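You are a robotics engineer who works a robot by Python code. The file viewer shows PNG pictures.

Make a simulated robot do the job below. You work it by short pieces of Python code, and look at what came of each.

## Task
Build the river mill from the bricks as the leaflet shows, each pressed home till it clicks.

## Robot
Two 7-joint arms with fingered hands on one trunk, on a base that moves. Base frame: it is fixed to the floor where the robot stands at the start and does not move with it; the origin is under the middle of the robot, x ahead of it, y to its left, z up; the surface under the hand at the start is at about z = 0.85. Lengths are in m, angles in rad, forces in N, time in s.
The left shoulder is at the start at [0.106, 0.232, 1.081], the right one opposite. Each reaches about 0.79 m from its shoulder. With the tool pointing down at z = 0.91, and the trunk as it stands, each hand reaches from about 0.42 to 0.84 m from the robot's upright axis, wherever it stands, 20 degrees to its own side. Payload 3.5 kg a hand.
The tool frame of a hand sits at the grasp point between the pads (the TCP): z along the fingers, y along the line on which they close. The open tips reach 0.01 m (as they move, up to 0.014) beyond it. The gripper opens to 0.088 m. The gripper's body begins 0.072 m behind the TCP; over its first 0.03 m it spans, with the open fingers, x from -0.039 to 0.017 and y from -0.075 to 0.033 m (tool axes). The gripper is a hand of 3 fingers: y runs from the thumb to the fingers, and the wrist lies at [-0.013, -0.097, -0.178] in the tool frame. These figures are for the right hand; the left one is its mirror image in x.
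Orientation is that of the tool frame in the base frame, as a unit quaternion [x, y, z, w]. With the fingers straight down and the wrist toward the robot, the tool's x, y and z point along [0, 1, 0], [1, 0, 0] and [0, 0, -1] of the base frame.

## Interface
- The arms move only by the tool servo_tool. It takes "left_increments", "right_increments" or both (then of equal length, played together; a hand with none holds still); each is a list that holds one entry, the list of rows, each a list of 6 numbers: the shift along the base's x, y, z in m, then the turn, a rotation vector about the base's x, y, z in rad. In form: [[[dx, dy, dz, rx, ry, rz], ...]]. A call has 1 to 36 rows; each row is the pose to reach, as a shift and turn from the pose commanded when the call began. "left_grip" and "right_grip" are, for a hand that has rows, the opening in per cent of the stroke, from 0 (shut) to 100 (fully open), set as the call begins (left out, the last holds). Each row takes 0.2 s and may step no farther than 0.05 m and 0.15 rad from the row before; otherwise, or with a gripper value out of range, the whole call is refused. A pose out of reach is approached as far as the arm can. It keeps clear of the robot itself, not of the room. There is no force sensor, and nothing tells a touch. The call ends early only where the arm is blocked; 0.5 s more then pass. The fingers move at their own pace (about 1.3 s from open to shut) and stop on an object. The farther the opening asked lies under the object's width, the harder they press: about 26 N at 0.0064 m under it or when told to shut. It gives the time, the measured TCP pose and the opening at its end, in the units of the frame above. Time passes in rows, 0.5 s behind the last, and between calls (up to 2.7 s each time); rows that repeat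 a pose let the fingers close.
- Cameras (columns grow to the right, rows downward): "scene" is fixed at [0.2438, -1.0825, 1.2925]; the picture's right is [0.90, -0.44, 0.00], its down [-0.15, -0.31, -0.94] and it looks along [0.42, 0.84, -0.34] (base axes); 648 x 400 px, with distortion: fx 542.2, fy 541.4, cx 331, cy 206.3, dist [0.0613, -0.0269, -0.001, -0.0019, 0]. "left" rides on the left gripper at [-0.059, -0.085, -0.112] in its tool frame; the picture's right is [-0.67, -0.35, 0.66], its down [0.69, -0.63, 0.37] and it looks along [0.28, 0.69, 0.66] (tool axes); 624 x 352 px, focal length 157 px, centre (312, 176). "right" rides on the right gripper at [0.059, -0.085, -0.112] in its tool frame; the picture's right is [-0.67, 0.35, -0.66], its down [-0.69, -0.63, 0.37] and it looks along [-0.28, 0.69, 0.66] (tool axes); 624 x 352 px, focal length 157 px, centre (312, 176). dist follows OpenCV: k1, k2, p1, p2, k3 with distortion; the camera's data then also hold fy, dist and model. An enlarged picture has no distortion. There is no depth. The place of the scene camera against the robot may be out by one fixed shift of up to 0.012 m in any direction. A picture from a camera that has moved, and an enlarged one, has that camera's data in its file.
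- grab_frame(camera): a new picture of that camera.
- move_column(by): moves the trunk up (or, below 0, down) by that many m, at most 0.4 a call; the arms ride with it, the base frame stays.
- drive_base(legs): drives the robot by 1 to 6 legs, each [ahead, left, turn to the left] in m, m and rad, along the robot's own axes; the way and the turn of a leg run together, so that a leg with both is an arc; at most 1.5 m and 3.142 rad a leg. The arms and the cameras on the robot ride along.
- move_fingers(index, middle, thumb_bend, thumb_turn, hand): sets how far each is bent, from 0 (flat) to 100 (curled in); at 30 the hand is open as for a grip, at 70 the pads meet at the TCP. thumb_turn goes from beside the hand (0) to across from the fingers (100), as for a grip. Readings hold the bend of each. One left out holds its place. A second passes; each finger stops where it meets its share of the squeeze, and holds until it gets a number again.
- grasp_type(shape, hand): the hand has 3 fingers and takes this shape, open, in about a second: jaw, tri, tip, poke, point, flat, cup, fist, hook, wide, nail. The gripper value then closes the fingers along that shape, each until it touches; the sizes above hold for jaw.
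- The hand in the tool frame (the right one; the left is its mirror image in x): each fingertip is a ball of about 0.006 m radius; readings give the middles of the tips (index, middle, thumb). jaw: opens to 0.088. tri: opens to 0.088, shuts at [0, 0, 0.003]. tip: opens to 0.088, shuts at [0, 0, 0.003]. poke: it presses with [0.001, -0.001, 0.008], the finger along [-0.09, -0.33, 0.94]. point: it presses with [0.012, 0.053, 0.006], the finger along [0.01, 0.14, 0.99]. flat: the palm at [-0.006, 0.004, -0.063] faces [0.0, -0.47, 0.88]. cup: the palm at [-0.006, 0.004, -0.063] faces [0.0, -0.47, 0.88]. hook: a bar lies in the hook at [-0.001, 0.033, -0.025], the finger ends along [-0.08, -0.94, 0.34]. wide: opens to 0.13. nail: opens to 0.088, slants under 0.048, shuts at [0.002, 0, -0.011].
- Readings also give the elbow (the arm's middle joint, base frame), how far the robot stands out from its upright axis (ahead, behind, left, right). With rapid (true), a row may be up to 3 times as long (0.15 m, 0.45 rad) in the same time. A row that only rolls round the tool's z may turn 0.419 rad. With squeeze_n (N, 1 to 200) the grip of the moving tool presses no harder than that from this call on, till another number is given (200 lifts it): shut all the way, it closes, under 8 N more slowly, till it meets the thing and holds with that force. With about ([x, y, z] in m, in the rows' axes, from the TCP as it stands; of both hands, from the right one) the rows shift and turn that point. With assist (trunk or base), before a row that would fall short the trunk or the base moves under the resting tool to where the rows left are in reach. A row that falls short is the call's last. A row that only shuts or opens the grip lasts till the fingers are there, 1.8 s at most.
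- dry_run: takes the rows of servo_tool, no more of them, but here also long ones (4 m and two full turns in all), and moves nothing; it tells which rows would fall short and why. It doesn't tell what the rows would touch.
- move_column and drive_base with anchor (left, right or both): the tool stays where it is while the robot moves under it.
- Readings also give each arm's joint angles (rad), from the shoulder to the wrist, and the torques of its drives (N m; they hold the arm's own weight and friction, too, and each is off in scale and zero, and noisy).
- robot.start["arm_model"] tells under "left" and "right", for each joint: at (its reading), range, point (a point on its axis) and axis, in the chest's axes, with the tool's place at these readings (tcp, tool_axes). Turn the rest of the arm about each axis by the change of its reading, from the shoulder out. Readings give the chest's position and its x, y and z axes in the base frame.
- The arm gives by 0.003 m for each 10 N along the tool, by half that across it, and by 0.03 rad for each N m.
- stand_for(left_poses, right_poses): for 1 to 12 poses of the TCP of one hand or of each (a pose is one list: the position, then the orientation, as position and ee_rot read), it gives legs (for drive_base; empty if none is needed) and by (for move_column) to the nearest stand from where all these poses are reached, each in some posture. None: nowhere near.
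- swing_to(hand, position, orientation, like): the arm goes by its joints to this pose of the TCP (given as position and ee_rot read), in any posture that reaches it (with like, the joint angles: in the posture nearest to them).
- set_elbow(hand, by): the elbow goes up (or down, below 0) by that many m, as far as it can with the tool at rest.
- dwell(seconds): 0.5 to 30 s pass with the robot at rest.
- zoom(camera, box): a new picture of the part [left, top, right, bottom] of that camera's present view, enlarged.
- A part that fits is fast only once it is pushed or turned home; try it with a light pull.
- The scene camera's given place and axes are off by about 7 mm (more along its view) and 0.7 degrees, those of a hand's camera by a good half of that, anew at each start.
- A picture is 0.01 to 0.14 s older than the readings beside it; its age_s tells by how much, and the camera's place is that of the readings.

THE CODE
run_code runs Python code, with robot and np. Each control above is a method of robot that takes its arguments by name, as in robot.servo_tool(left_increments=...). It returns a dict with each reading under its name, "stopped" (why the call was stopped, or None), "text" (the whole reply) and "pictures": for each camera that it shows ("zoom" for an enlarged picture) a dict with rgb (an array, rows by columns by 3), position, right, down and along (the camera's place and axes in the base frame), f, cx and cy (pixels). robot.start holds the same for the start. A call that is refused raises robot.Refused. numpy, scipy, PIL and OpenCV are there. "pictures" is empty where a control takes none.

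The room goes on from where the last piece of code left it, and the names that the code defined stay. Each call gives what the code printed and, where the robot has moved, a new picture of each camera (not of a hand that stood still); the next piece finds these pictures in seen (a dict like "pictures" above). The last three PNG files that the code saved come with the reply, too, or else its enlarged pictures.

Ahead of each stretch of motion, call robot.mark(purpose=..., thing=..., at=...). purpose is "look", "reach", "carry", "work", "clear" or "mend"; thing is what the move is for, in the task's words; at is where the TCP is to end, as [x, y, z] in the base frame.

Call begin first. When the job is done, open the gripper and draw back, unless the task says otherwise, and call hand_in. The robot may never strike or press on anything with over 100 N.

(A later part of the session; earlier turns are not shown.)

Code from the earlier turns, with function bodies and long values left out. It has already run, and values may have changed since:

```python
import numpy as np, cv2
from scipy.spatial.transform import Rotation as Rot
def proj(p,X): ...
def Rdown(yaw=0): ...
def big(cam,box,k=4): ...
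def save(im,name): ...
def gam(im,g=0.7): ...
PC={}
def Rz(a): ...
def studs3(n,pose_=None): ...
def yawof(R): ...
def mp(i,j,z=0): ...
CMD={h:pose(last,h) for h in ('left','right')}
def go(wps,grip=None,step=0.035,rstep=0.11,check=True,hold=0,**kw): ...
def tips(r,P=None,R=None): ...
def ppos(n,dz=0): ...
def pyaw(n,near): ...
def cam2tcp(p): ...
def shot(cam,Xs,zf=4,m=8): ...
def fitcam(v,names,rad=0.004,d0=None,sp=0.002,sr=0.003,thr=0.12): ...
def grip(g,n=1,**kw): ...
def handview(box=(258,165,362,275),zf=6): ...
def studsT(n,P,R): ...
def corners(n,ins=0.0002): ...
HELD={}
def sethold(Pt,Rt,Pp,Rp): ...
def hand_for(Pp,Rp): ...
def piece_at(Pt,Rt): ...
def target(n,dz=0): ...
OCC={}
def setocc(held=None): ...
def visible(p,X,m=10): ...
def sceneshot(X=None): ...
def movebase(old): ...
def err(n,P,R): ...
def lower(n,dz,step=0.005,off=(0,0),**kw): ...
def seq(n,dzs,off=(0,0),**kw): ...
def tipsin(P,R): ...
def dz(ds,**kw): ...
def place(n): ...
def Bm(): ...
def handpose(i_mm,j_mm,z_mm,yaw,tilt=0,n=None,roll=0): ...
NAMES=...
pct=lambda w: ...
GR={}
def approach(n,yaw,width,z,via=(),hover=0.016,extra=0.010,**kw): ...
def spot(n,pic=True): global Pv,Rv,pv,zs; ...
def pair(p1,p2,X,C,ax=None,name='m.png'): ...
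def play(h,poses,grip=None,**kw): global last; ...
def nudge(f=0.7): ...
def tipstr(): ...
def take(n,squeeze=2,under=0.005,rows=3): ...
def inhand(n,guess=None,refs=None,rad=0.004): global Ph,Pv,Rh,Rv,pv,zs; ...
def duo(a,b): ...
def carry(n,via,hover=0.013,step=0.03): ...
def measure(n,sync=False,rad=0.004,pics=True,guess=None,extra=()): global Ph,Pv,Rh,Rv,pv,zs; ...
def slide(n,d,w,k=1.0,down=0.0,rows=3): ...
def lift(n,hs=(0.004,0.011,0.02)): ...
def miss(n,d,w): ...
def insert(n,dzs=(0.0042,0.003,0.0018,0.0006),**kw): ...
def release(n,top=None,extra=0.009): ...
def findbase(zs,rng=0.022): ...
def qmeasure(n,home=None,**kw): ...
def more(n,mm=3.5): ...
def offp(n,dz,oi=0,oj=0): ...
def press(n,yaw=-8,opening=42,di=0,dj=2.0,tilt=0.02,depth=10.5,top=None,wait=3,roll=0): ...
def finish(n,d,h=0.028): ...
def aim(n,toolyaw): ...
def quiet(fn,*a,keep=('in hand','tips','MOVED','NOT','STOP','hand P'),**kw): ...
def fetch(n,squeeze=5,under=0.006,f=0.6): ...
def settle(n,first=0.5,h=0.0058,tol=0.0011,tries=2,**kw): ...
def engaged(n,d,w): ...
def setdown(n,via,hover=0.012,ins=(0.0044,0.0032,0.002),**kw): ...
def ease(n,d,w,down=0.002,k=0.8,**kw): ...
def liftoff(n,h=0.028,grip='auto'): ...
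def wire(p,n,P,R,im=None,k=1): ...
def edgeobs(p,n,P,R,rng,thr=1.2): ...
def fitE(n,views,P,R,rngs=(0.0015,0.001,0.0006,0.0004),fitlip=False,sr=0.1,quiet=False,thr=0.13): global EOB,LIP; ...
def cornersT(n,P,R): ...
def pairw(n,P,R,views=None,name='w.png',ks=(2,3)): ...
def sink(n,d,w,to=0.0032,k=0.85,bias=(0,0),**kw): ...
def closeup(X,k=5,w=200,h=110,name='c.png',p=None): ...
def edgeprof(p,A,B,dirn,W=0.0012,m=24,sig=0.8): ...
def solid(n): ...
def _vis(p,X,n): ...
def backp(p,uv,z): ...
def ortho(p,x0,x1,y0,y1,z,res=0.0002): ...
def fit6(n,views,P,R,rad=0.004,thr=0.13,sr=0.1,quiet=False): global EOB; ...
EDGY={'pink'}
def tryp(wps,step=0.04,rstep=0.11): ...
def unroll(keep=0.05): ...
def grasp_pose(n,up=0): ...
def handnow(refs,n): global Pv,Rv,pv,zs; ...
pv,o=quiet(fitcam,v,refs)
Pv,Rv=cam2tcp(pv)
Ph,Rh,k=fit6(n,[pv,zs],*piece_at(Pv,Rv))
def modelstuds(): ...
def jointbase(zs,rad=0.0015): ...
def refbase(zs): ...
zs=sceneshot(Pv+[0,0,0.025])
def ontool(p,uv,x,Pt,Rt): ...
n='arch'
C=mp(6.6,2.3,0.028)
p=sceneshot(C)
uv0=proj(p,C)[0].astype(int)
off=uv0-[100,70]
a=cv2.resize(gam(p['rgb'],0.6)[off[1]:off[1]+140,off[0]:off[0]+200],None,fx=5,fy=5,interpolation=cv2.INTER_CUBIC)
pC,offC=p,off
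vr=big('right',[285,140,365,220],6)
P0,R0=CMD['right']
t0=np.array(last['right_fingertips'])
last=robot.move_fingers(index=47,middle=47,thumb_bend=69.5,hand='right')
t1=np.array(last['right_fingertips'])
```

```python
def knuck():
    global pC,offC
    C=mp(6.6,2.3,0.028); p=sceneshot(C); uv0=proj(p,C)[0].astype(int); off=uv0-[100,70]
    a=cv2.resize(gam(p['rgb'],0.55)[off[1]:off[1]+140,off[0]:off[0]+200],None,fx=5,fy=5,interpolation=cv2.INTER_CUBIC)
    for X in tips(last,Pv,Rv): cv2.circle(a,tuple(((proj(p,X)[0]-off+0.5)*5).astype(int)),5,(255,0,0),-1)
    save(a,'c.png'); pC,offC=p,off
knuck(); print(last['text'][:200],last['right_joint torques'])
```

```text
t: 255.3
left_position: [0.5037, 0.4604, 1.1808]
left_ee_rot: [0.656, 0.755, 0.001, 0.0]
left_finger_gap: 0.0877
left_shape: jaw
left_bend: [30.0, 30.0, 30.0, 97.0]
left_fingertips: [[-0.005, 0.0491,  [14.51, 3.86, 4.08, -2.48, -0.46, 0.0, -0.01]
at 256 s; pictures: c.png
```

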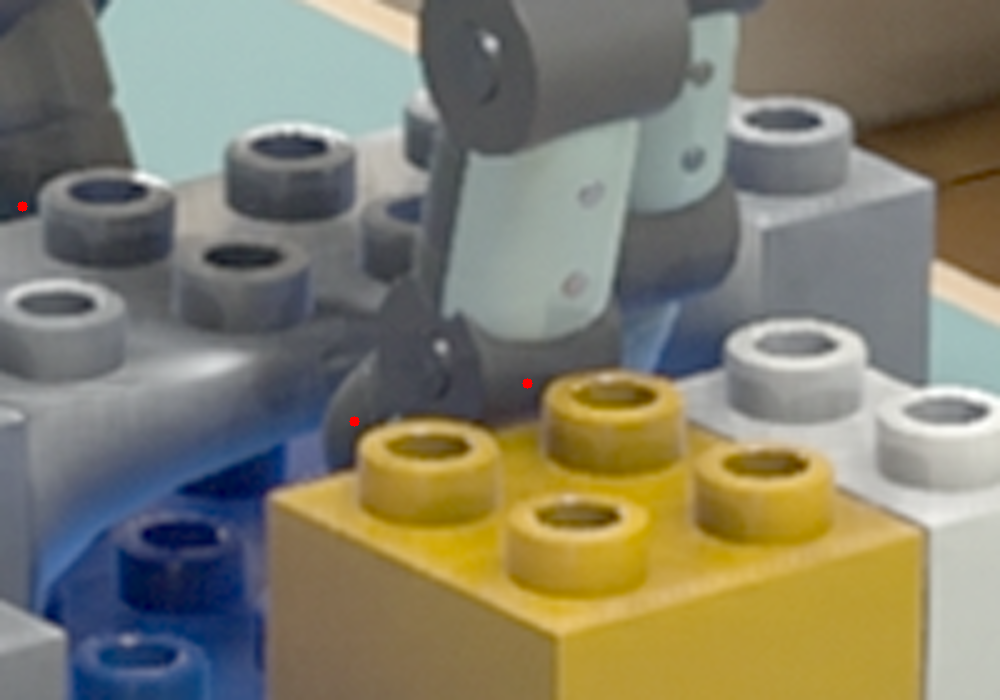

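```python
T0=target(n)[0]
for x in (-0.0135,-0.015,-0.0165,-0.018):
    print(x,'DIP',ontool(pC,np.array([425,365])/5+offC-0.5,x,T0,Bm()),'PIP',ontool(pC,np.array([478,62])/5+offC-0.5,x-0.0015,T0,Bm()))
print(((tips(last,Pv,Rv)-T0)@Bm()*1000).round(1))
vr=big('right',[285,130,365,210],6); save(cv2.resize(gam(vr['rgb'],0.5),None,fx=1.5,fy=1.5),'r.png')
for k in ('position','right','down','along'): vr[k]=pv[k]
```

```text
-0.0135 DIP [-13.5 -27.3  28.8] PIP [-15.  -34.5  53.2]
-0.015 DIP [-15.  -29.2  29.7] PIP [-16.5 -36.3  54. ]
-0.0165 DIP [-16.5 -31.1  30.6] PIP [-18.  -38.2  54.9]
-0.018 DIP [-18.  -32.9  31.5] PIP [-19.5 -40.   55.8]
[[  7.1 -13.2  18.4]
 [ -8.1 -12.9  18.9]
 [ -0.2  35.5  18.7]]
at 256 s; pictures: r.png
```

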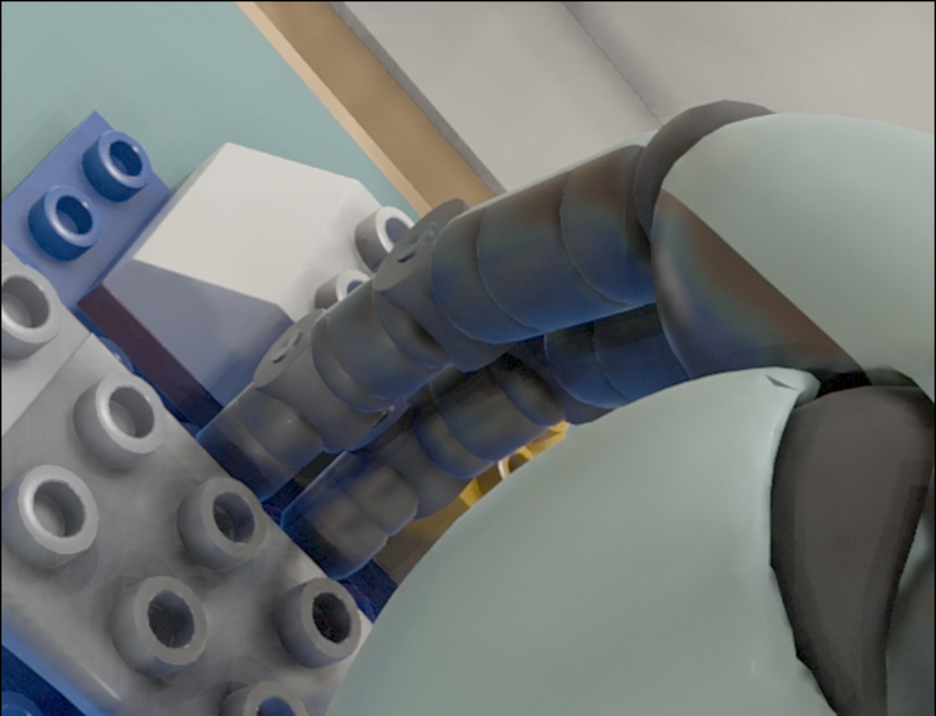

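```python
nudge(0.7); P0,R0=CMD['right']
robot.mark(purpose='work',thing=NAMES[n],at=handpose(2,0,35,-90,0.02,n)[0].tolist())
play('right',[(P0+[0,0.0003,h_],R0) for h_ in (0.004,0.011,0.018,0.023)])
H=lambda j,z:handpose(2,j,z,-90,0.02,n)
play('right',[H(12,44.5),H(9,44),H(8.3,43),H(8.3,39),H(8.3,36),H(8.3,35)],13,squeeze_n=200)
d,w=qmeasure(n,guess=(Ph,Rh)); print(last['right_joint torques'])
```

```text
t 256.9 P [ 0.7494 -0.1361  0.9089] err [-1.  -2.5 -0.5] [-1.  1. -1.] gap 0.035 q [1.91, 1.05, -1.76, 1.27, -2.46, 1.98, -1.7]
t 258.6 P [ 0.7539 -0.1433  0.9013] err [ 1.6 -2.   1.8] [-4. -5.  3.] gap 0.0126 q [1.9, 1.01, -1.78, 1.19, -2.45, 2.0, -1.72]
BASE MOVED [ 0.3 -1.4  0.  -8.2] 32 | cmd err [ 1.4 -1.   1.2] [-2. -7. -0.] | in hand [-2.9 -0.1 32. ] tips [[7.3, -9.3, 29.8], [-6.0, -10.9, 29.6], [3.1, 11.8, 30.2]] | >> arch off target (i,j,up) mm [0.38 8.06 4.19] turn mrad [  0.  -0. -40.] | arch studs [6, 7] drop 0 rms 0.2
[13.56, 2.74, 4.04, -2.0, -0.09, -0.02, -0.04]
at 259 s; pictures: scene, right, m.png
```

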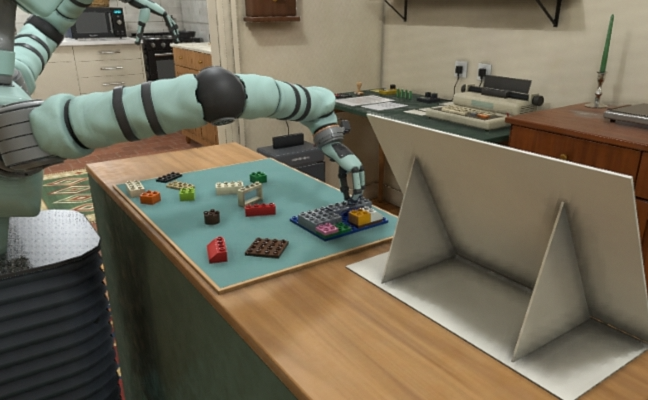

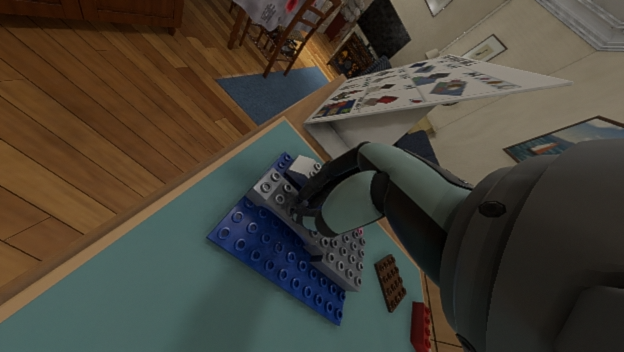

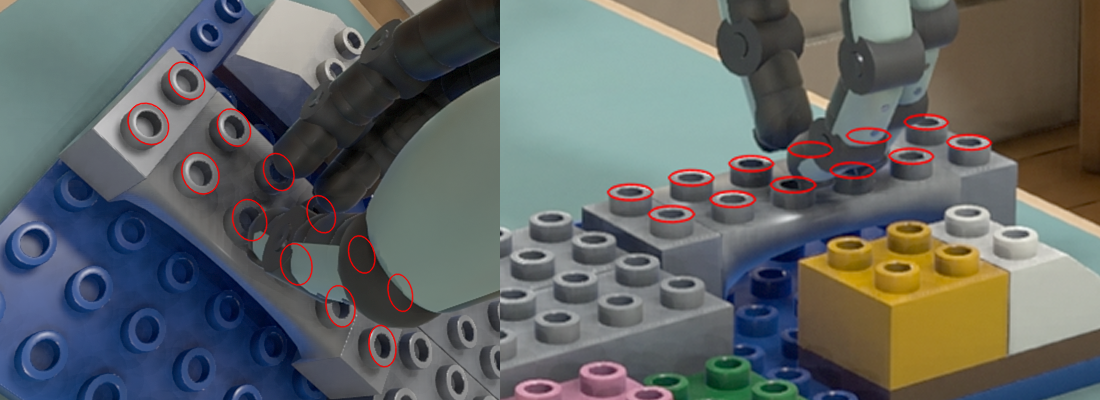

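```python
P0,R0=CMD['right']; B=Bm(); ps=[]
for t in (0.0,0.25,0.55,0.8,1.0):
    Q=Rz(-w[2]*min(1,t*1.3)); ps.append((Ph+Q@(P0-Ph)-B@np.array([d[0]*0.7,d[1]-0.001,0])*t-[0,0,0.0007],Q@R0))
play('right',ps); d,w=qmeasure(n); print(last['right_joint torques'])
```

```text
t 260.1 P [ 0.7539 -0.1501  0.8991] err [ 0.7 -1.8  0.3] [-1. -6.  5.] gap 0.0137 q [1.89, 1.04, -1.78, 1.22, -2.46, 1.96, -1.74]
cmd err [ 1.5 -0.9  0.1] [ 0. -6.  0.] | in hand [-1.8 -3.3 30.1] tips [[7.4, -13.9, 27.5], [-6.8, -18.0, 26.3], [1.5, 10.6, 27.3]] | >> arch off target (i,j,up) mm [1.19 4.42 4.19] turn mrad [  1.  -0. -47.] | arch studs [7, 7] drop 0 rms 0.24
[13.62, 3.78, 4.05, -2.02, -0.31, -0.07, 0.07]
at 260 s; pictures: scene, right, m.png
```

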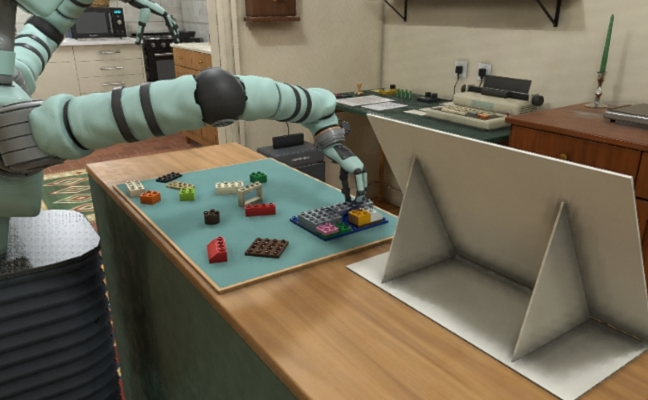

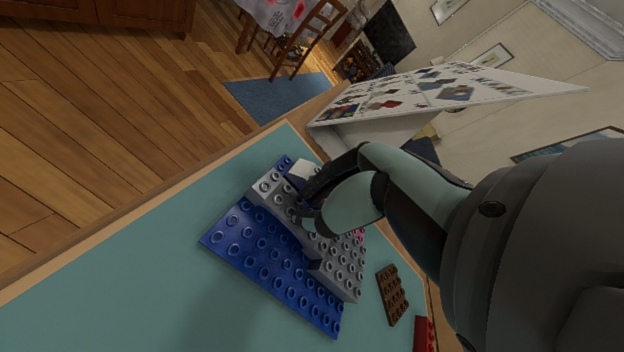

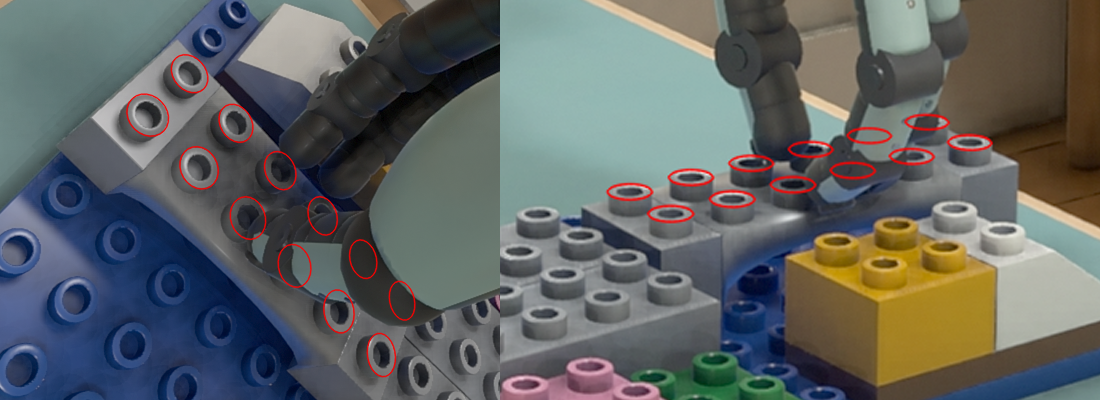

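```python
nudge(0.6); P0,R0=CMD['right']
ya=np.arctan2(Rh[1,0],Rh[0,0]); ya=ya+np.pi if np.cos(ya)<0 else ya
Rg=Rdown(ya-np.pi/2); G=lambda dx,z:(Ph+Rg[:,0]*dx+Rg[:,1]*0.0005+[0,0,z],Rg)
robot.mark(purpose='mend',thing=NAMES[n],at=G(0.0385,0.017)[0].tolist())
ps=[(P0+[0,0,0.004],R0),(P0+[0.002,0,0.009],R0),G(0.016,0.041),G(0.031,0.040),G(0.038,0.035),G(0.0385,0.028),G(0.0385,0.021),G(0.0385,0.017)]
play('right',ps,pct(0.040)); d,w=qmeasure(n,guess=(Ph,Rh)); print(last['right_joint torques'])
```

```text
t 262.1 P [ 0.7915 -0.143   0.8852] err [ 0.6 -0.2 -0.5] [-0.  2.  3.] gap 0.0398 q [1.84, 0.83, -1.77, 0.81, -2.39, 1.94, -1.84]
cmd err [ 0.2  0.4 -0.8] [ 1.  2. -1.] | in hand [-38.7  -0.1  16.3] tips [[42.2, -28.7, 13.4], [29.1, -26.5, 13.6], [40.1, 25.0, 14.8]] | >> arch off target (i,j,up) mm [1.24 4.49 4.2 ] turn mrad [  1.  -1. -48.] | arch studs [5, 12] drop 0 rms 0.15
[15.68, 3.96, 3.21, -2.2, -0.39, -0.09, 0.03]
at 262 s; pictures: scene, right, m.png
```

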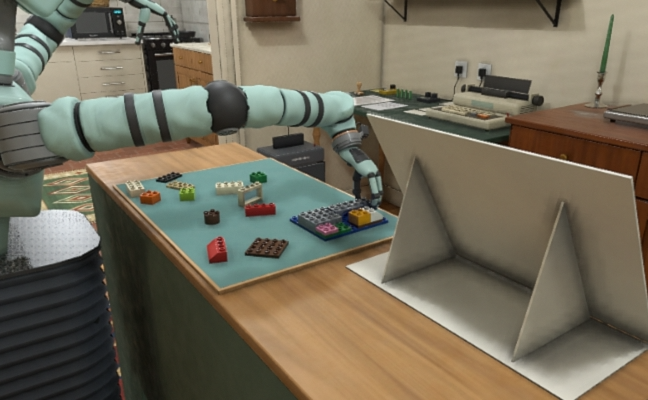

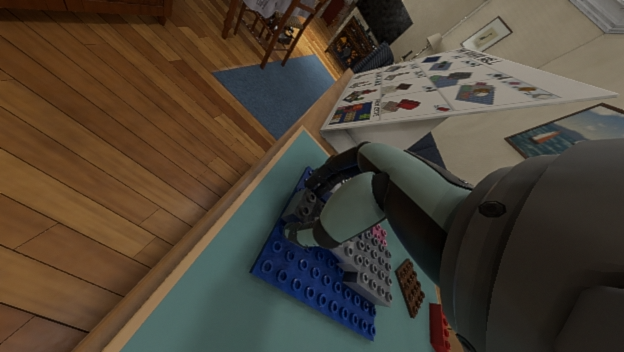

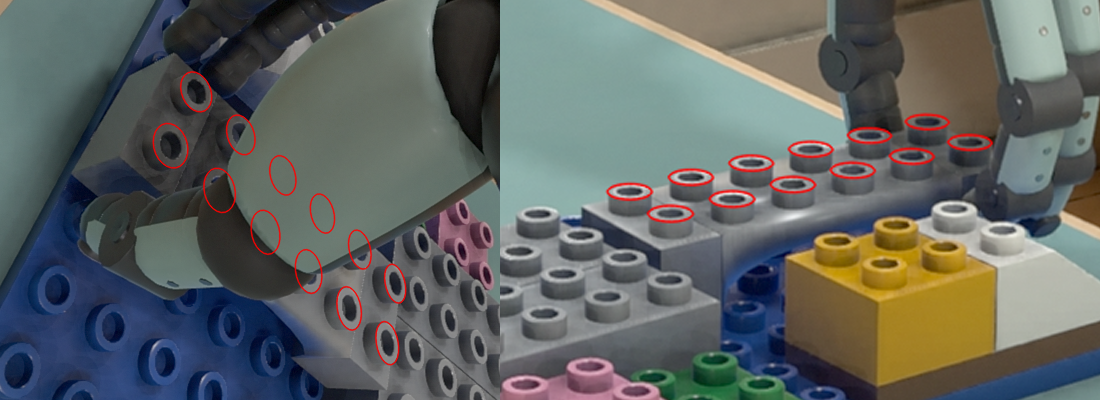

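```python
r=play('right',[CMD['right']]*3,pct(0.0265),squeeze_n=6); d,w=qmeasure(n,guess=(Ph,Rh),pics=False)
robot.mark(purpose='carry',thing=NAMES[n],at=hand_for(*target(n))[0].tolist())
slide(n,d-[0.0003,0.0004,0],w,k=1.0,down=-0.0006,rows=4); d,w=qmeasure(n)
print('near/far pillar j',round((d[1]-0.04*w[2])*1000,2),round((d[1]+0.04*w[2])*1000,2),'z',round((d[2]+0.04*w[1])*1000,2),round((d[2]-0.04*w[1])*1000,2))
```

```text
t 263.2 P [ 0.7915 -0.143   0.8853] err [ 0.6 -0.2 -0.4] [-0.  2.  3.] gap 0.0282 q [1.84, 0.83, -1.77, 0.81, -2.39, 1.94, -1.84]
cmd err [ 0.2  0.5 -0.7] [ 1.  1. -1.] | in hand [-38.5   0.1  16.3] tips [[42.9, -21.3, 12.8], [28.8, -21.2, 13.8], [39.3, 19.6, 13.9]] | >> arch off target (i,j,up) mm [1.39 4.27 4.25] turn mrad [  1.  -1. -52.] | arch studs [6, 11] drop 0 rms 0.17
t 264.5 P [ 0.7897 -0.1453  0.8857] err [-0.5 -0.5 -0.6] [-6.  3.  5.] gap 0.0288 q [1.84, 0.87, -1.77, 0.87, -2.4, 1.91, -1.84]
cmd err [ 0.5  0.6 -0.2] [-4.  2.  2.] | in hand [-38.4  -0.1  16.7] tips [[43.9, -19.0, 13.3], [29.0, -18.5, 14.1], [38.1, 21.6, 14.1]] | >> arch off target (i,j,up) mm [0.69 0.43 4.94] turn mrad [  0. -17.  11.] | arch studs [5, 12] drop 0 rms 0.17
near/far pillar j 0.0 0.86 z 4.25 5.63
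at 264 s; pictures: scene, right, m.png
```

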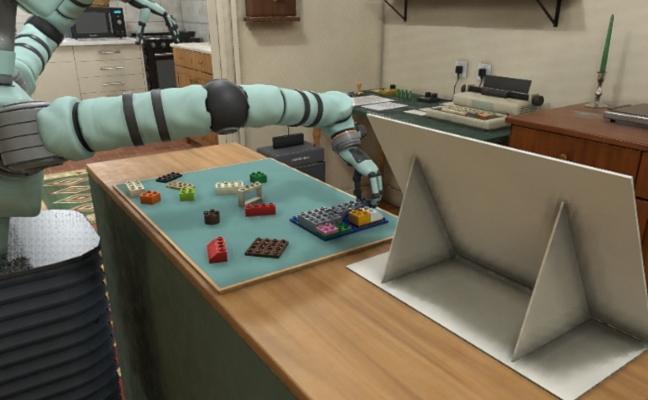

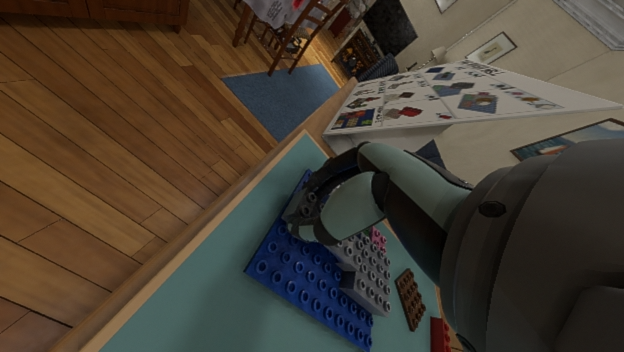

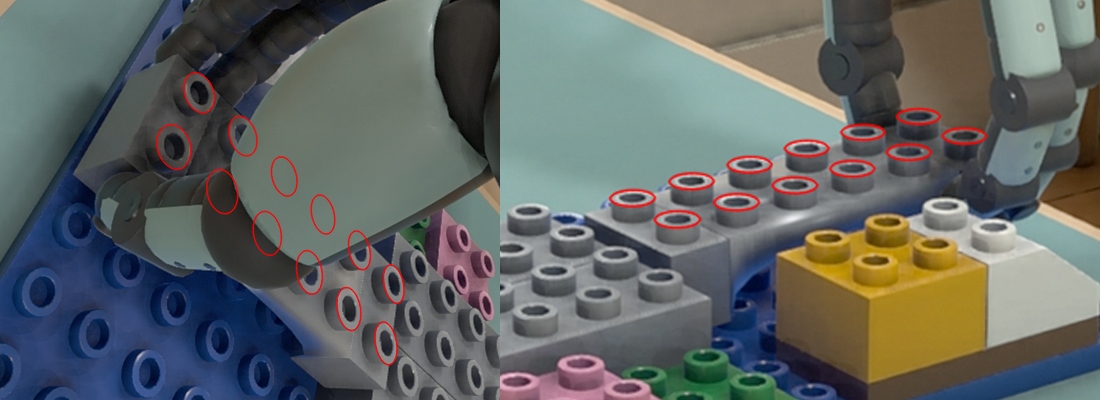

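```python
def pill(): print('near/far pillar j',round((d[1]-0.04*w[2])*1000,2),round((d[1]+0.04*w[2])*1000,2),'z',round((d[2]+0.04*w[1])*1000,2),round((d[2]-0.04*w[1])*1000,2))
slide(n,d,w,k=0.9,down=0.0018,rows=3); d,w=qmeasure(n); pill()
```

```text
t 265.4 P [ 0.7904 -0.1463  0.8848] err [ 0.7 -0.6  0.3] [-2. -0.  7.] gap 0.0288 q [1.84, 0.87, -1.77, 0.86, -2.4, 1.91, -1.83]
BASE MOVED [ 0.3 -0.   0.  -0.5] 33 | cmd err [ 0.9  0.2 -0. ] [-3.  1.  3.] | in hand [-38.7  -0.2  16.2] tips [[44.0, -19.6, 12.7], [29.1, -18.9, 13.6], [38.5, 21.1, 13.6]] | >> arch off target (i,j,up) mm [-0.06 -0.12  3.88] turn mrad [ 3. -4. -2.] | arch studs [5, 12] drop 0 rms 0.17
near/far pillar j -0.05 -0.19 z 3.74 4.03
at 265 s; pictures: scene, m.png
```

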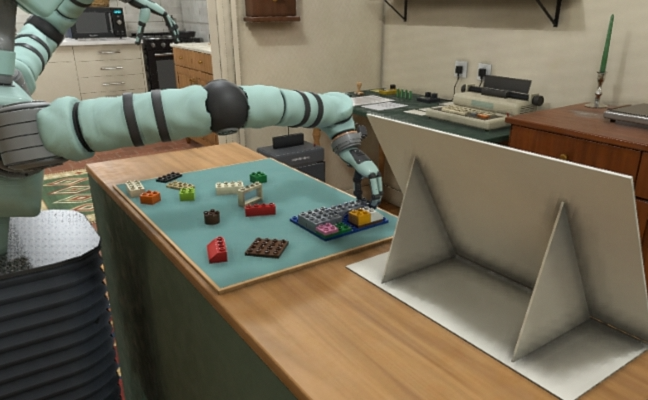

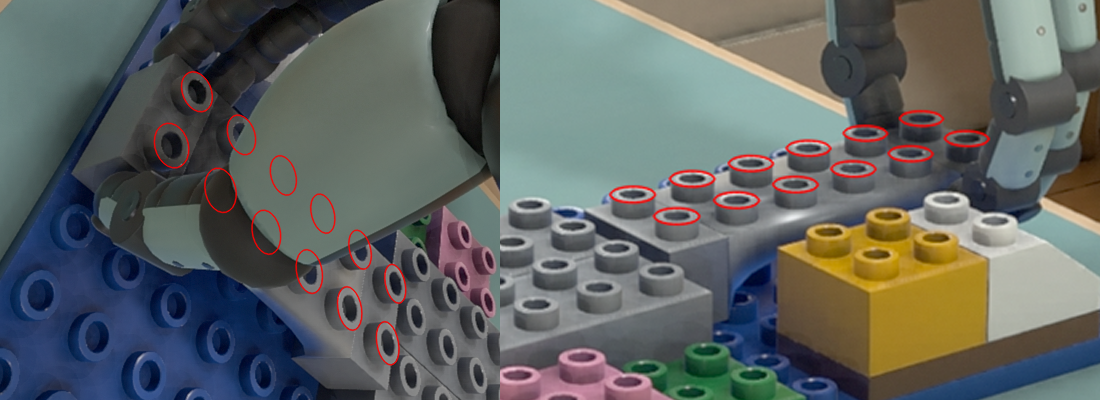

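```python
P0,R0=CMD['right']; play('right',[(P0-[0,0,0.0012],R0)])
release(n,extra=0.007); d,w=qmeasure(n,home=0.0034,pics=False); pill()
if engaged(n,d,w):
    nudge(0.7); d,w=press(n,yaw=-90,opening=10,di=2,dj=0.3,tilt=0.04,depth=8,wait=3); pill()
    print(((tips(last,Pv,Rv)-Ph)@Bm()*1000).round(1).tolist())
```

```text
t 265.9 P [ 0.7904 -0.1463  0.8843] err [ 0.7 -0.6  1. ] [-2. -0.  7.] gap 0.0288 q [1.84, 0.87, -1.77, 0.87, -2.4, 1.91, -1.83]
t 268.2 P [ 0.7901 -0.1469  0.9061] err [ 0.4 -1.2 -0.6] [-2. -0.  7.] gap 0.038 q [1.88, 0.88, -1.79, 0.87, -2.39, 1.94, -1.87]
BASE MOVED [ 0.1 -0.6  0.  -5.2] 33 | cmd err [ 0.3 -0.6 -0.1] [-3.  1.  3.] | in hand [-37.9  -0.3  38.6] tips [[43.0, -24.5, 35.6], [28.8, -25.6, 35.2], [37.6, 25.3, 36.8]] | >> arch off target (i,j,up) mm [-0.02 -0.05  3.56] turn mrad [-0.  1. -0.] | arch studs [6, 11] drop 0 rms 0.12
near/far pillar j -0.03 -0.07 z 3.58 3.53
t 270.7 P [ 0.7538 -0.1526  0.8962] err [-0.7 -0.9  8.5] [ -7. -13.   1.] gap 0.0089 q [1.9, 1.01, -1.82, 1.18, -2.44, 1.97, -1.7]
torque q1 5.99
cmd err [-1.3  0.7  8.7] [ -6. -12.  -1.] | in hand [-1.2 -0.3 31.5] tips [[5.9, -8.3, 28.7], [-7.8, -8.9, 29.0], [0.9, 13.3, 27.8]] | >> arch off target (i,j,up) mm [-0.03 -0.04  0.36] turn mrad [26.  0. -0.] | arch studs [6, 8] drop 0 rms 0.17
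near/far pillar j -0.03 -0.05 z 0.37 0.35
[[5.9, -8.3, 28.7], [-7.8, -8.9, 29.0], [0.9, 13.3, 27.8]]
at 271 s; pictures: scene, right, m.png
```

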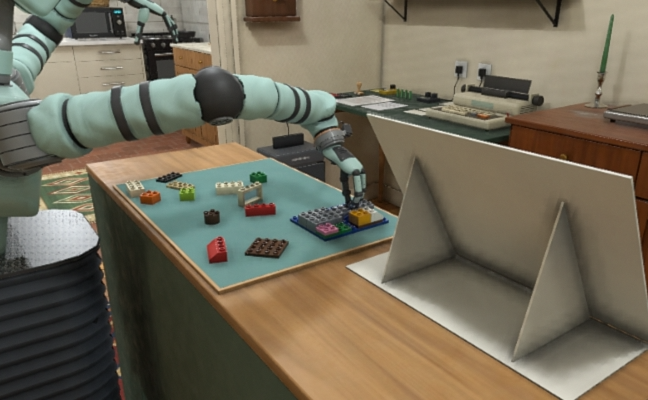

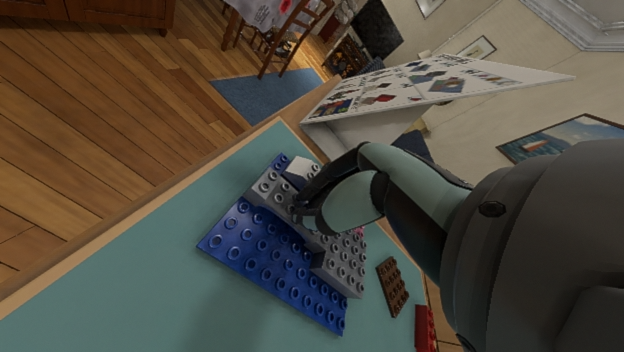

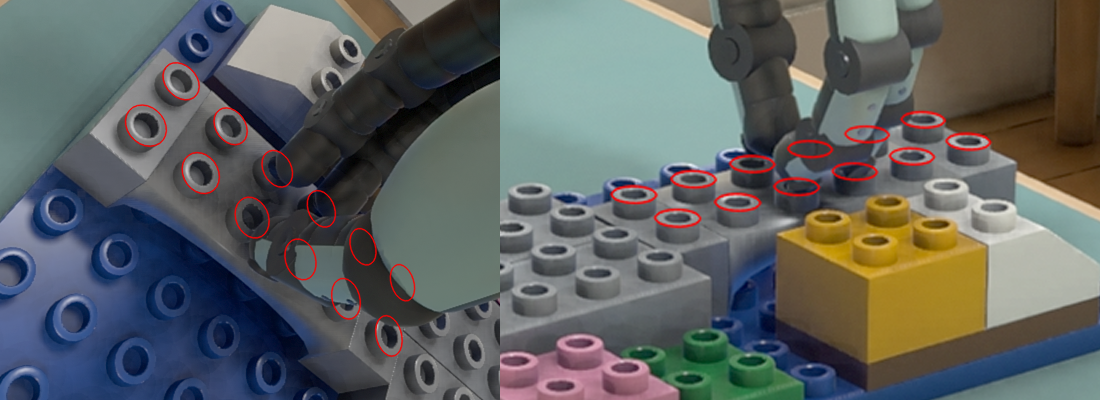

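```python
def rock(n,ang,pivot,down=0.0,rows=3):
    """tip the pressing hand by the rotation vector ang (model axes) about a point"""
    P0,R0=CMD['right']; c=P0+(pivot-Pv); ps=[]
    for t in np.linspace(0,1,rows+1)[1:]:
        Q=Rot.from_rotvec(Bm()@np.array(ang)*t).as_matrix(); ps.append((c+Q@(P0-c)-[0,0,down*t],Q@R0))
    r=play('right',ps); print('torque q1',r['right_joint torques'][0]); o=qmeasure(n,home=0.0001); print(((tips(last,Pv,Rv)-Ph)@Bm()*1000).round(1).tolist()); return o
d,w=rock(n,[-0.15,0,0],tips(last,Pv,Rv)[:2].mean(0)-[0,0,0.004],down=0.0005); pill()
```

```text
t 271.8 P [ 0.7533 -0.1485  0.8968] err [-1.1  2.3 11.1] [-2. -7. -4.] gap 0.0097 q [1.92, 0.94, -1.92, 1.17, -2.52, 2.04, -1.67]
torque q1 4.69
cmd err [-0.5  2.8  9.5] [-3. -7. -4.] | in hand [-2.1 -1.7 30.9] tips [[7.7, -11.8, 28.5], [-8.3, -7.1, 29.4], [0.6, 14.8, 26.8]] | >> arch off target (i,j,up) mm [ 0.02 -0.17 -0.03] turn mrad [-0.  1.  2.] | arch studs [6, 8] drop 0 rms 0.29
[[7.7, -11.8, 28.5], [-8.3, -7.1, 29.4], [0.6, 14.8, 26.8]]
near/far pillar j -0.25 -0.09 z 0.01 -0.06
at 272 s; pictures: scene, right, m.png
```

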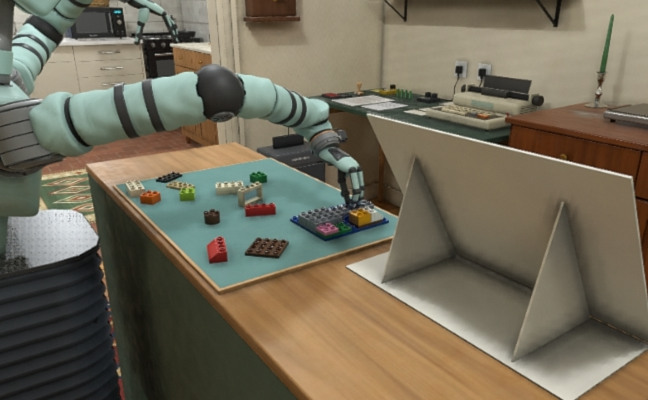

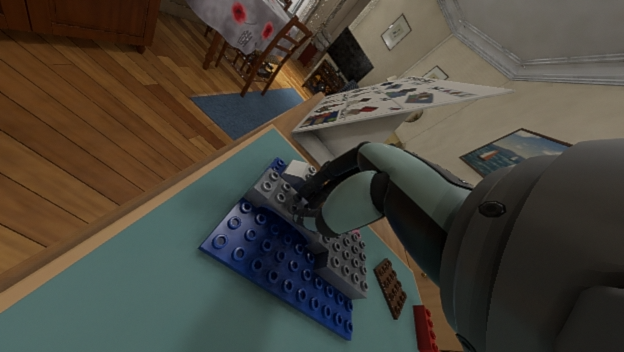

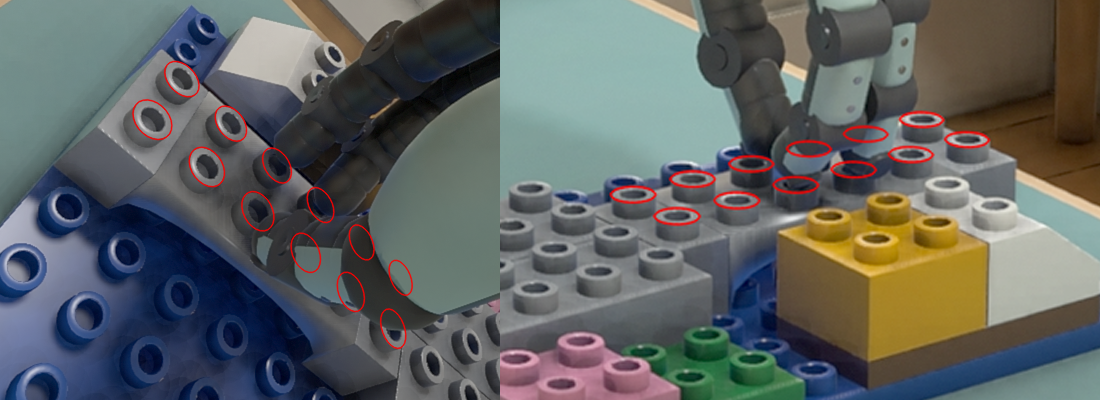

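```python
ok=liftoff(n,h=0.034,grip=None); pill()
n='tanP'; print(PC[n]['pose'],np.degrees(PC[n]['pose'][3]),PC['base']['pose'])
for y in (35,-145):
    GR[n]=dict(yaw=y,width=0.032,z=-0.0046,extra=0.010,dx=-0.002,dy=0.001)
    print(y,pyaw(n,y),tryp([(np.array([0.66,-0.02,0.95]),-60 if y>0 else -100),grasp_pose(n,0.05),grasp_pose(n,0)]))
```

```text
t 273.8 P [ 0.7562 -0.1502  0.9192] err [ 1.8  0.6 -0.5] [-3.  1. -3.] gap 0.0072 q [1.98, 0.95, -1.94, 1.18, -2.51, 2.06, -1.72]
BASE MOVED [ 1.4 -0.9  0.  -8.2] 37 | cmd err [ 1.5  0.2 -1.5] [-2. -2. -4.] | in hand [-2.3 -7.8 53.2] tips [[6.6, -8.9, 51.5], [-7.1, -9.4, 52.9], [4.3, 13.1, 48.2]] | >> arch off target (i,j,up) mm [ 0.01 -0.04 -0.  ] turn mrad [-0. -0.  0.] | arch studs [10, 12] drop 0 rms 0.18
arch HOME
near/far pillar j -0.25 -0.09 z 0.01 -0.06
[ 0.47586948  0.21094625  0.85813149 -0.96855582] -55.494160892709814 [ 0.72243444 -0.15836617  0.85813154  0.15352213]
35 34.505839107290186 every row is in reach
-145 -145.49416089270983 every row is in reach
at 274 s; pictures: scene, right, m.png
```

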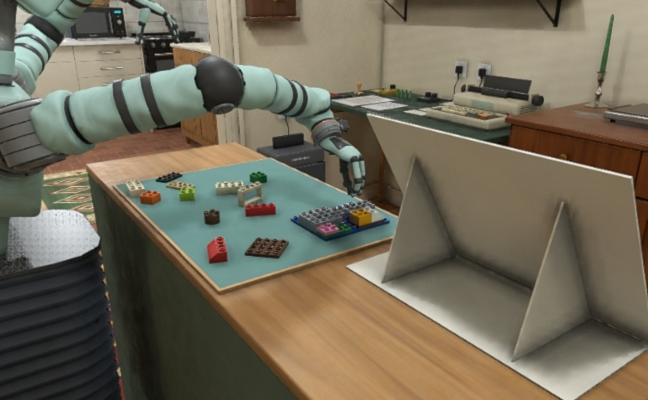

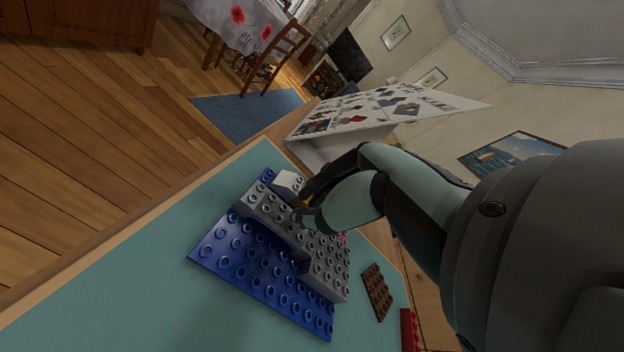

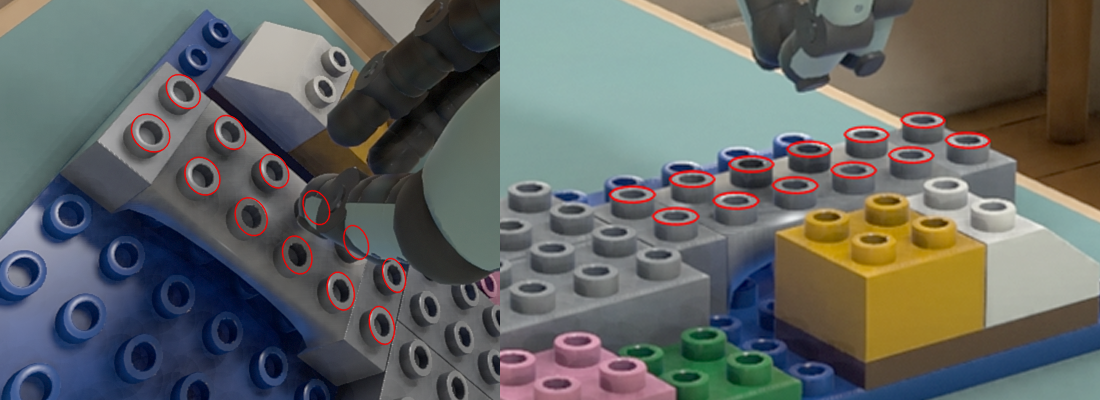

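```python
GR[n]=dict(yaw=-145,width=0.032,z=-0.0046,extra=0.010,dx=-0.002,dy=0.001)
robot.mark(purpose='reach',thing=NAMES[n],at=grasp_pose(n)[0].tolist())
last=robot.grasp_type(shape='nail',hand='right')
r=approach(n,-145,0.032,-0.0046,via=[(np.array([0.70,-0.07,0.945]),-92),(np.array([0.53,0.15,0.935]),-132)],extra=0.010,dx=-0.0015,dy=0.001)
if r and not r.get('bad'): spot(n)
```

```text
t 278.2 P [0.474  0.2119 0.8686] err [-0.2  0.3 -0.9] [ 1.  2. -3.] gap 0.0412 q [1.8, 0.36, -1.38, 1.35, -1.94, 2.39, 0.05]
right fit {'blackP': 8, 'creamB': 7, 'orange': 4, 'lime': 4, 'tanP': 7} drop 0 rms 0.3 d [ 0.2  0.6  0.2  0.4 -0.3 -0.7]
tanP studs [7, 5] drop 0 rms 0.25 pose [475.9 211.  858.1] -55.55
hand P [475.  212.6 868.2] yaw -145.66 tilt mrad [-0.5  1. ] | cmd err [ 0.8  1.  -1.3] [-0.  1. -3.]
tips vs piece (tool x,y,-up) [[-2.1, 25.6, -21.9], [-9.5, -3.5, -49.5], [-1.9, -27.7, -21.0]]
at 278 s; pictures: scene, right, m.png
```

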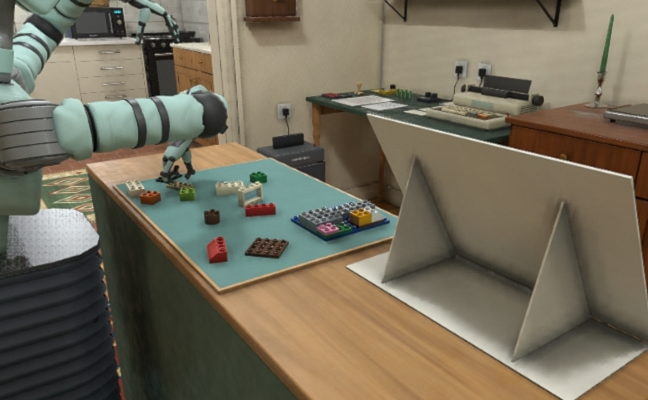

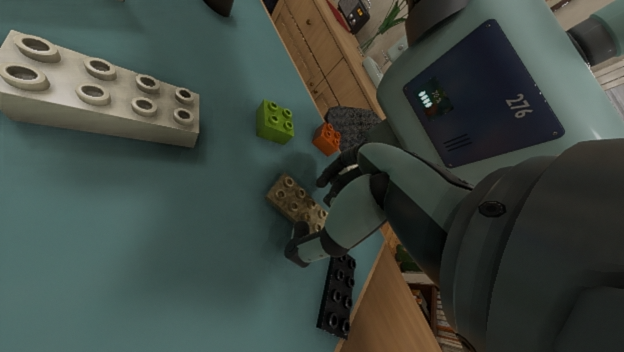

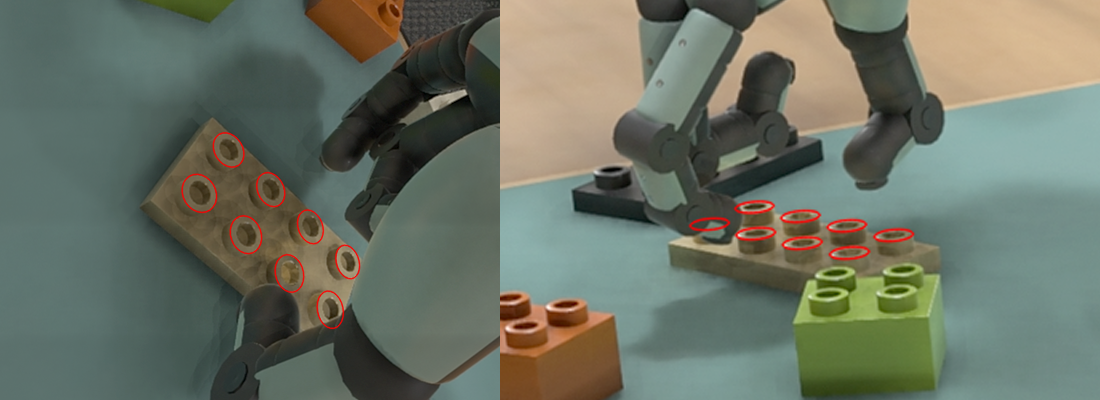

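```python
GR[n].update(dx=-0.0008,z=-0.0052); nudge(0.6); EDGY.add('tanP')
r=go([grasp_pose(n,0)],step=0.008,rstep=0.04); print(tipstr(),last['right_joint torques'])
r=play('right',[CMD['right']]*3,pct(0.022),squeeze_n=7); print(tipstr(),last['right_joint torques'])
refs=['blackP','creamB','orange','lime']
def pinch(n,refs,guess=None):
    global pv,zs,Pv,Rv,Ph,Rh
    g=(ppos(n),Rz(PC[n]['pose'][3])) if guess is None else guess
    setocc(); OCC.pop(n); zs=sceneshot(g[0]+[0,0,0.008])
    v=shot('right',np.vstack([studs3(k) for k in refs]+[cornersT(n,*g)]),3.5); pv,o=quiet(fitcam,v,refs); Pv,Rv=cam2tcp(pv)
    Ph,Rh,k=fit6(n,[pv,zs],*g); sethold(Pv,Rv,Ph,Rh)
    print('piece',(Ph*1000).round(1),'up',(Rh[:2,2]@Rdown(yawof(Rv))[:2,:2]*1000).round(),'in hand',(HELD['p']*1000).round(1),'tips in piece',((tips(last,Pv,Rv)-Ph)@Rh*1000).round(1).tolist(),'cmd err',((Pv-CMD['right'][0])*1000).round(1))
    pairw(n,Ph,Rh,ks=(2,3))
pinch(n,refs)
```

```text
t 279.2 P [0.473  0.2103 0.8535] err [-1.6 -0.8  0.6] [ 1.  2. -3.] gap 0.0412 q [1.77, 0.35, -1.39, 1.35, -1.95, 2.36, 0.06]
[[-0.2, 25.8, -11.8], [-7.6, -3.3, -39.4], [0.0, -27.5, -10.9]] [13.77, 3.9, 4.99, 0.09, 0.19, 0.31, 0.0]
t 280.3 P [0.4731 0.2102 0.8535] err [-1.5 -0.9  0.6] [ 1.  2. -3.] gap 0.0285 q [1.77, 0.35, -1.39, 1.35, -1.95, 2.36, 0.06]
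[[2.3, 17.5, -11.2], [-7.7, -2.6, -42.1], [1.5, -21.7, -11.6]] [14.85, 3.17, 4.91, -0.22, 0.29, 0.41, -0.01]

tanP studs [4, 4] drop 0 rms 0.12 P [476.4 210.8 858.2] yaw -55.07 up [3. 1.] sd [0.1 0.1 0.  4.1 4.2 2.9]
tanP studs+edges 8 142 moved 0.19  P 
piece [476.2 210.8 858.2] up [12. -5.] in hand [ 1.3 -0.6 -4.7] tips in piece [[0.7, -18.1, 6.4], [-9.4, 2.0, 37.3], [0.4, 21.1, 7.0]] cmd err [0.4 0.4 0.6]
at 280 s; pictures: scene, right, w.png
```

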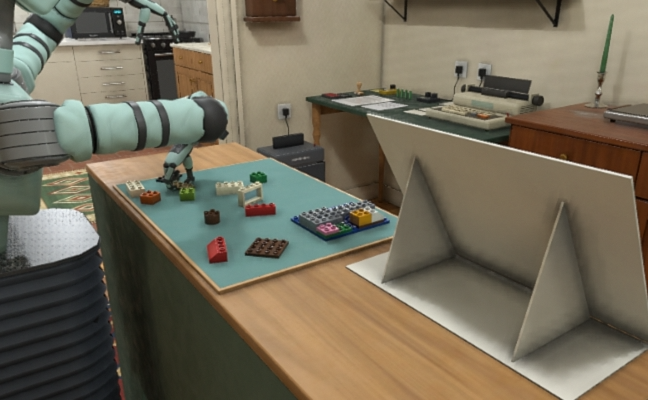

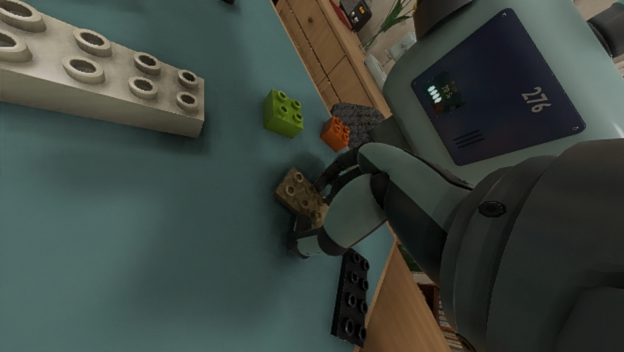

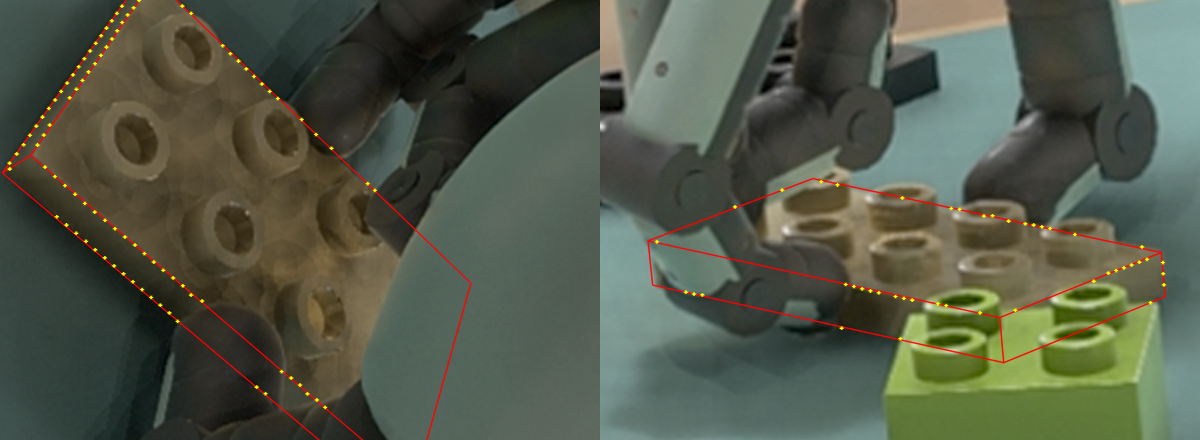

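```python
r=dz([-0.001,-0.0022]); pinch(n,refs); print(last['right_finger_gap'])
```

```text
t 280.9 P [0.4731 0.2105 0.8536] err [-1.5 -0.6  2.9] [ 3.  1. -4.] gap 0.0261 q [1.77, 0.35, -1.39, 1.35, -1.95, 2.36, 0.06]
[11.99, 2.54, 3.6, 0.42, 0.4, 0.44, 0.0] [[1.6, 18.3, -10.1], [-8.4, -2.7, -47.0], [0.7, -21.2, -10.3]]

tanP studs [5, 5] drop 0 rms 0.14 P [476.4 210.8 858.2] yaw -55.18 up [ 2. -2.] sd [0.1 0.  0.  3.2 3.3 1.9]
tanP studs+edges 10 156 moved 0.06  P 
piece [476.3 210.8 858.2] up [ 8. -0.] in hand [ 1.6 -0.6 -4.5] tips in piece [[-0.1, -18.9, 5.6], [-10.3, 2.1, 42.5], [-0.8, 20.6, 5.9]] cmd err [0.4 0.7 3. ]
0.0261
at 281 s; pictures: scene, w.png
```

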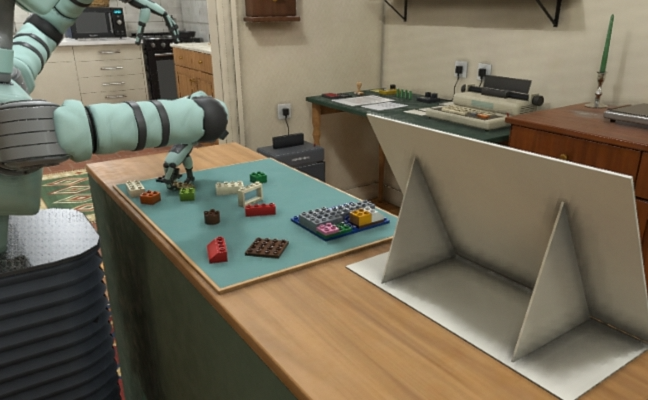

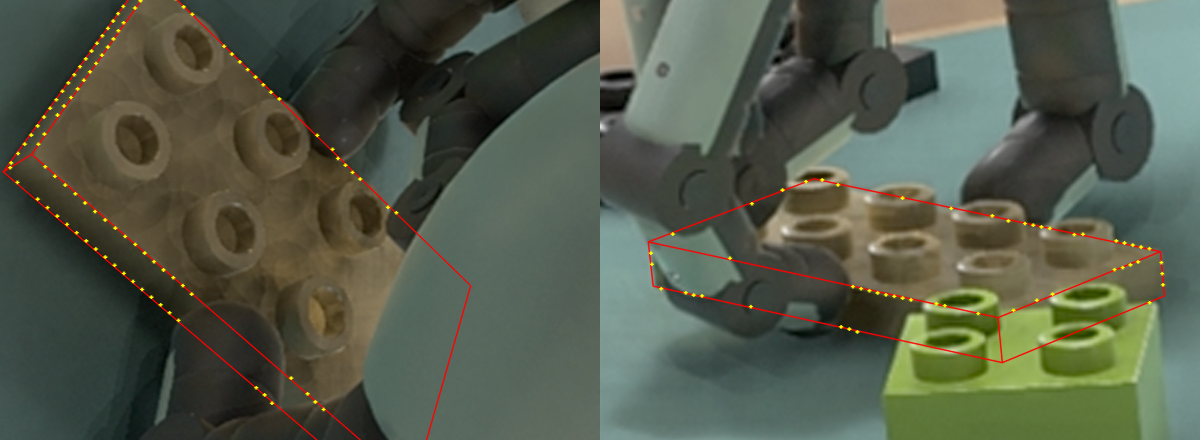

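```python
r=play('right',[CMD['right']]*2,pct(0.018),squeeze_n=11); print(tipstr(),last['right_joint torques']); pinch(n,refs)
```

```text
t 281.5 P [0.4732 0.2103 0.8535] err [-1.4 -0.8  2.8] [ 3.  1. -3.] gap 0.0259 q [1.77, 0.35, -1.39, 1.35, -1.95, 2.36, 0.06]
[[1.6, 18.3, -10.1], [-8.1, -1.9, -48.4], [0.7, -21.2, -10.3]] [12.38, 2.58, 3.96, 0.24, 0.49, 0.51, -0.09]

tanP studs [5, 6] drop 0 rms 0.19 P [476.3 210.8 858.2] yaw -55.24 up [ 3. -0.] sd [0.1 0.  0.  2.9 3.2 1.8]
tanP studs+edges 11 156 moved 0.06  P 
piece [476.3 210.8 858.2] up [6. 1.] in hand [ 1.4 -0.6 -4.6] tips in piece [[0.1, -18.9, 5.5], [-9.7, 1.3, 43.8], [-0.6, 20.6, 5.7]] cmd err [0.4 0.6 2.9]
at 282 s; pictures: scene, w.png
```

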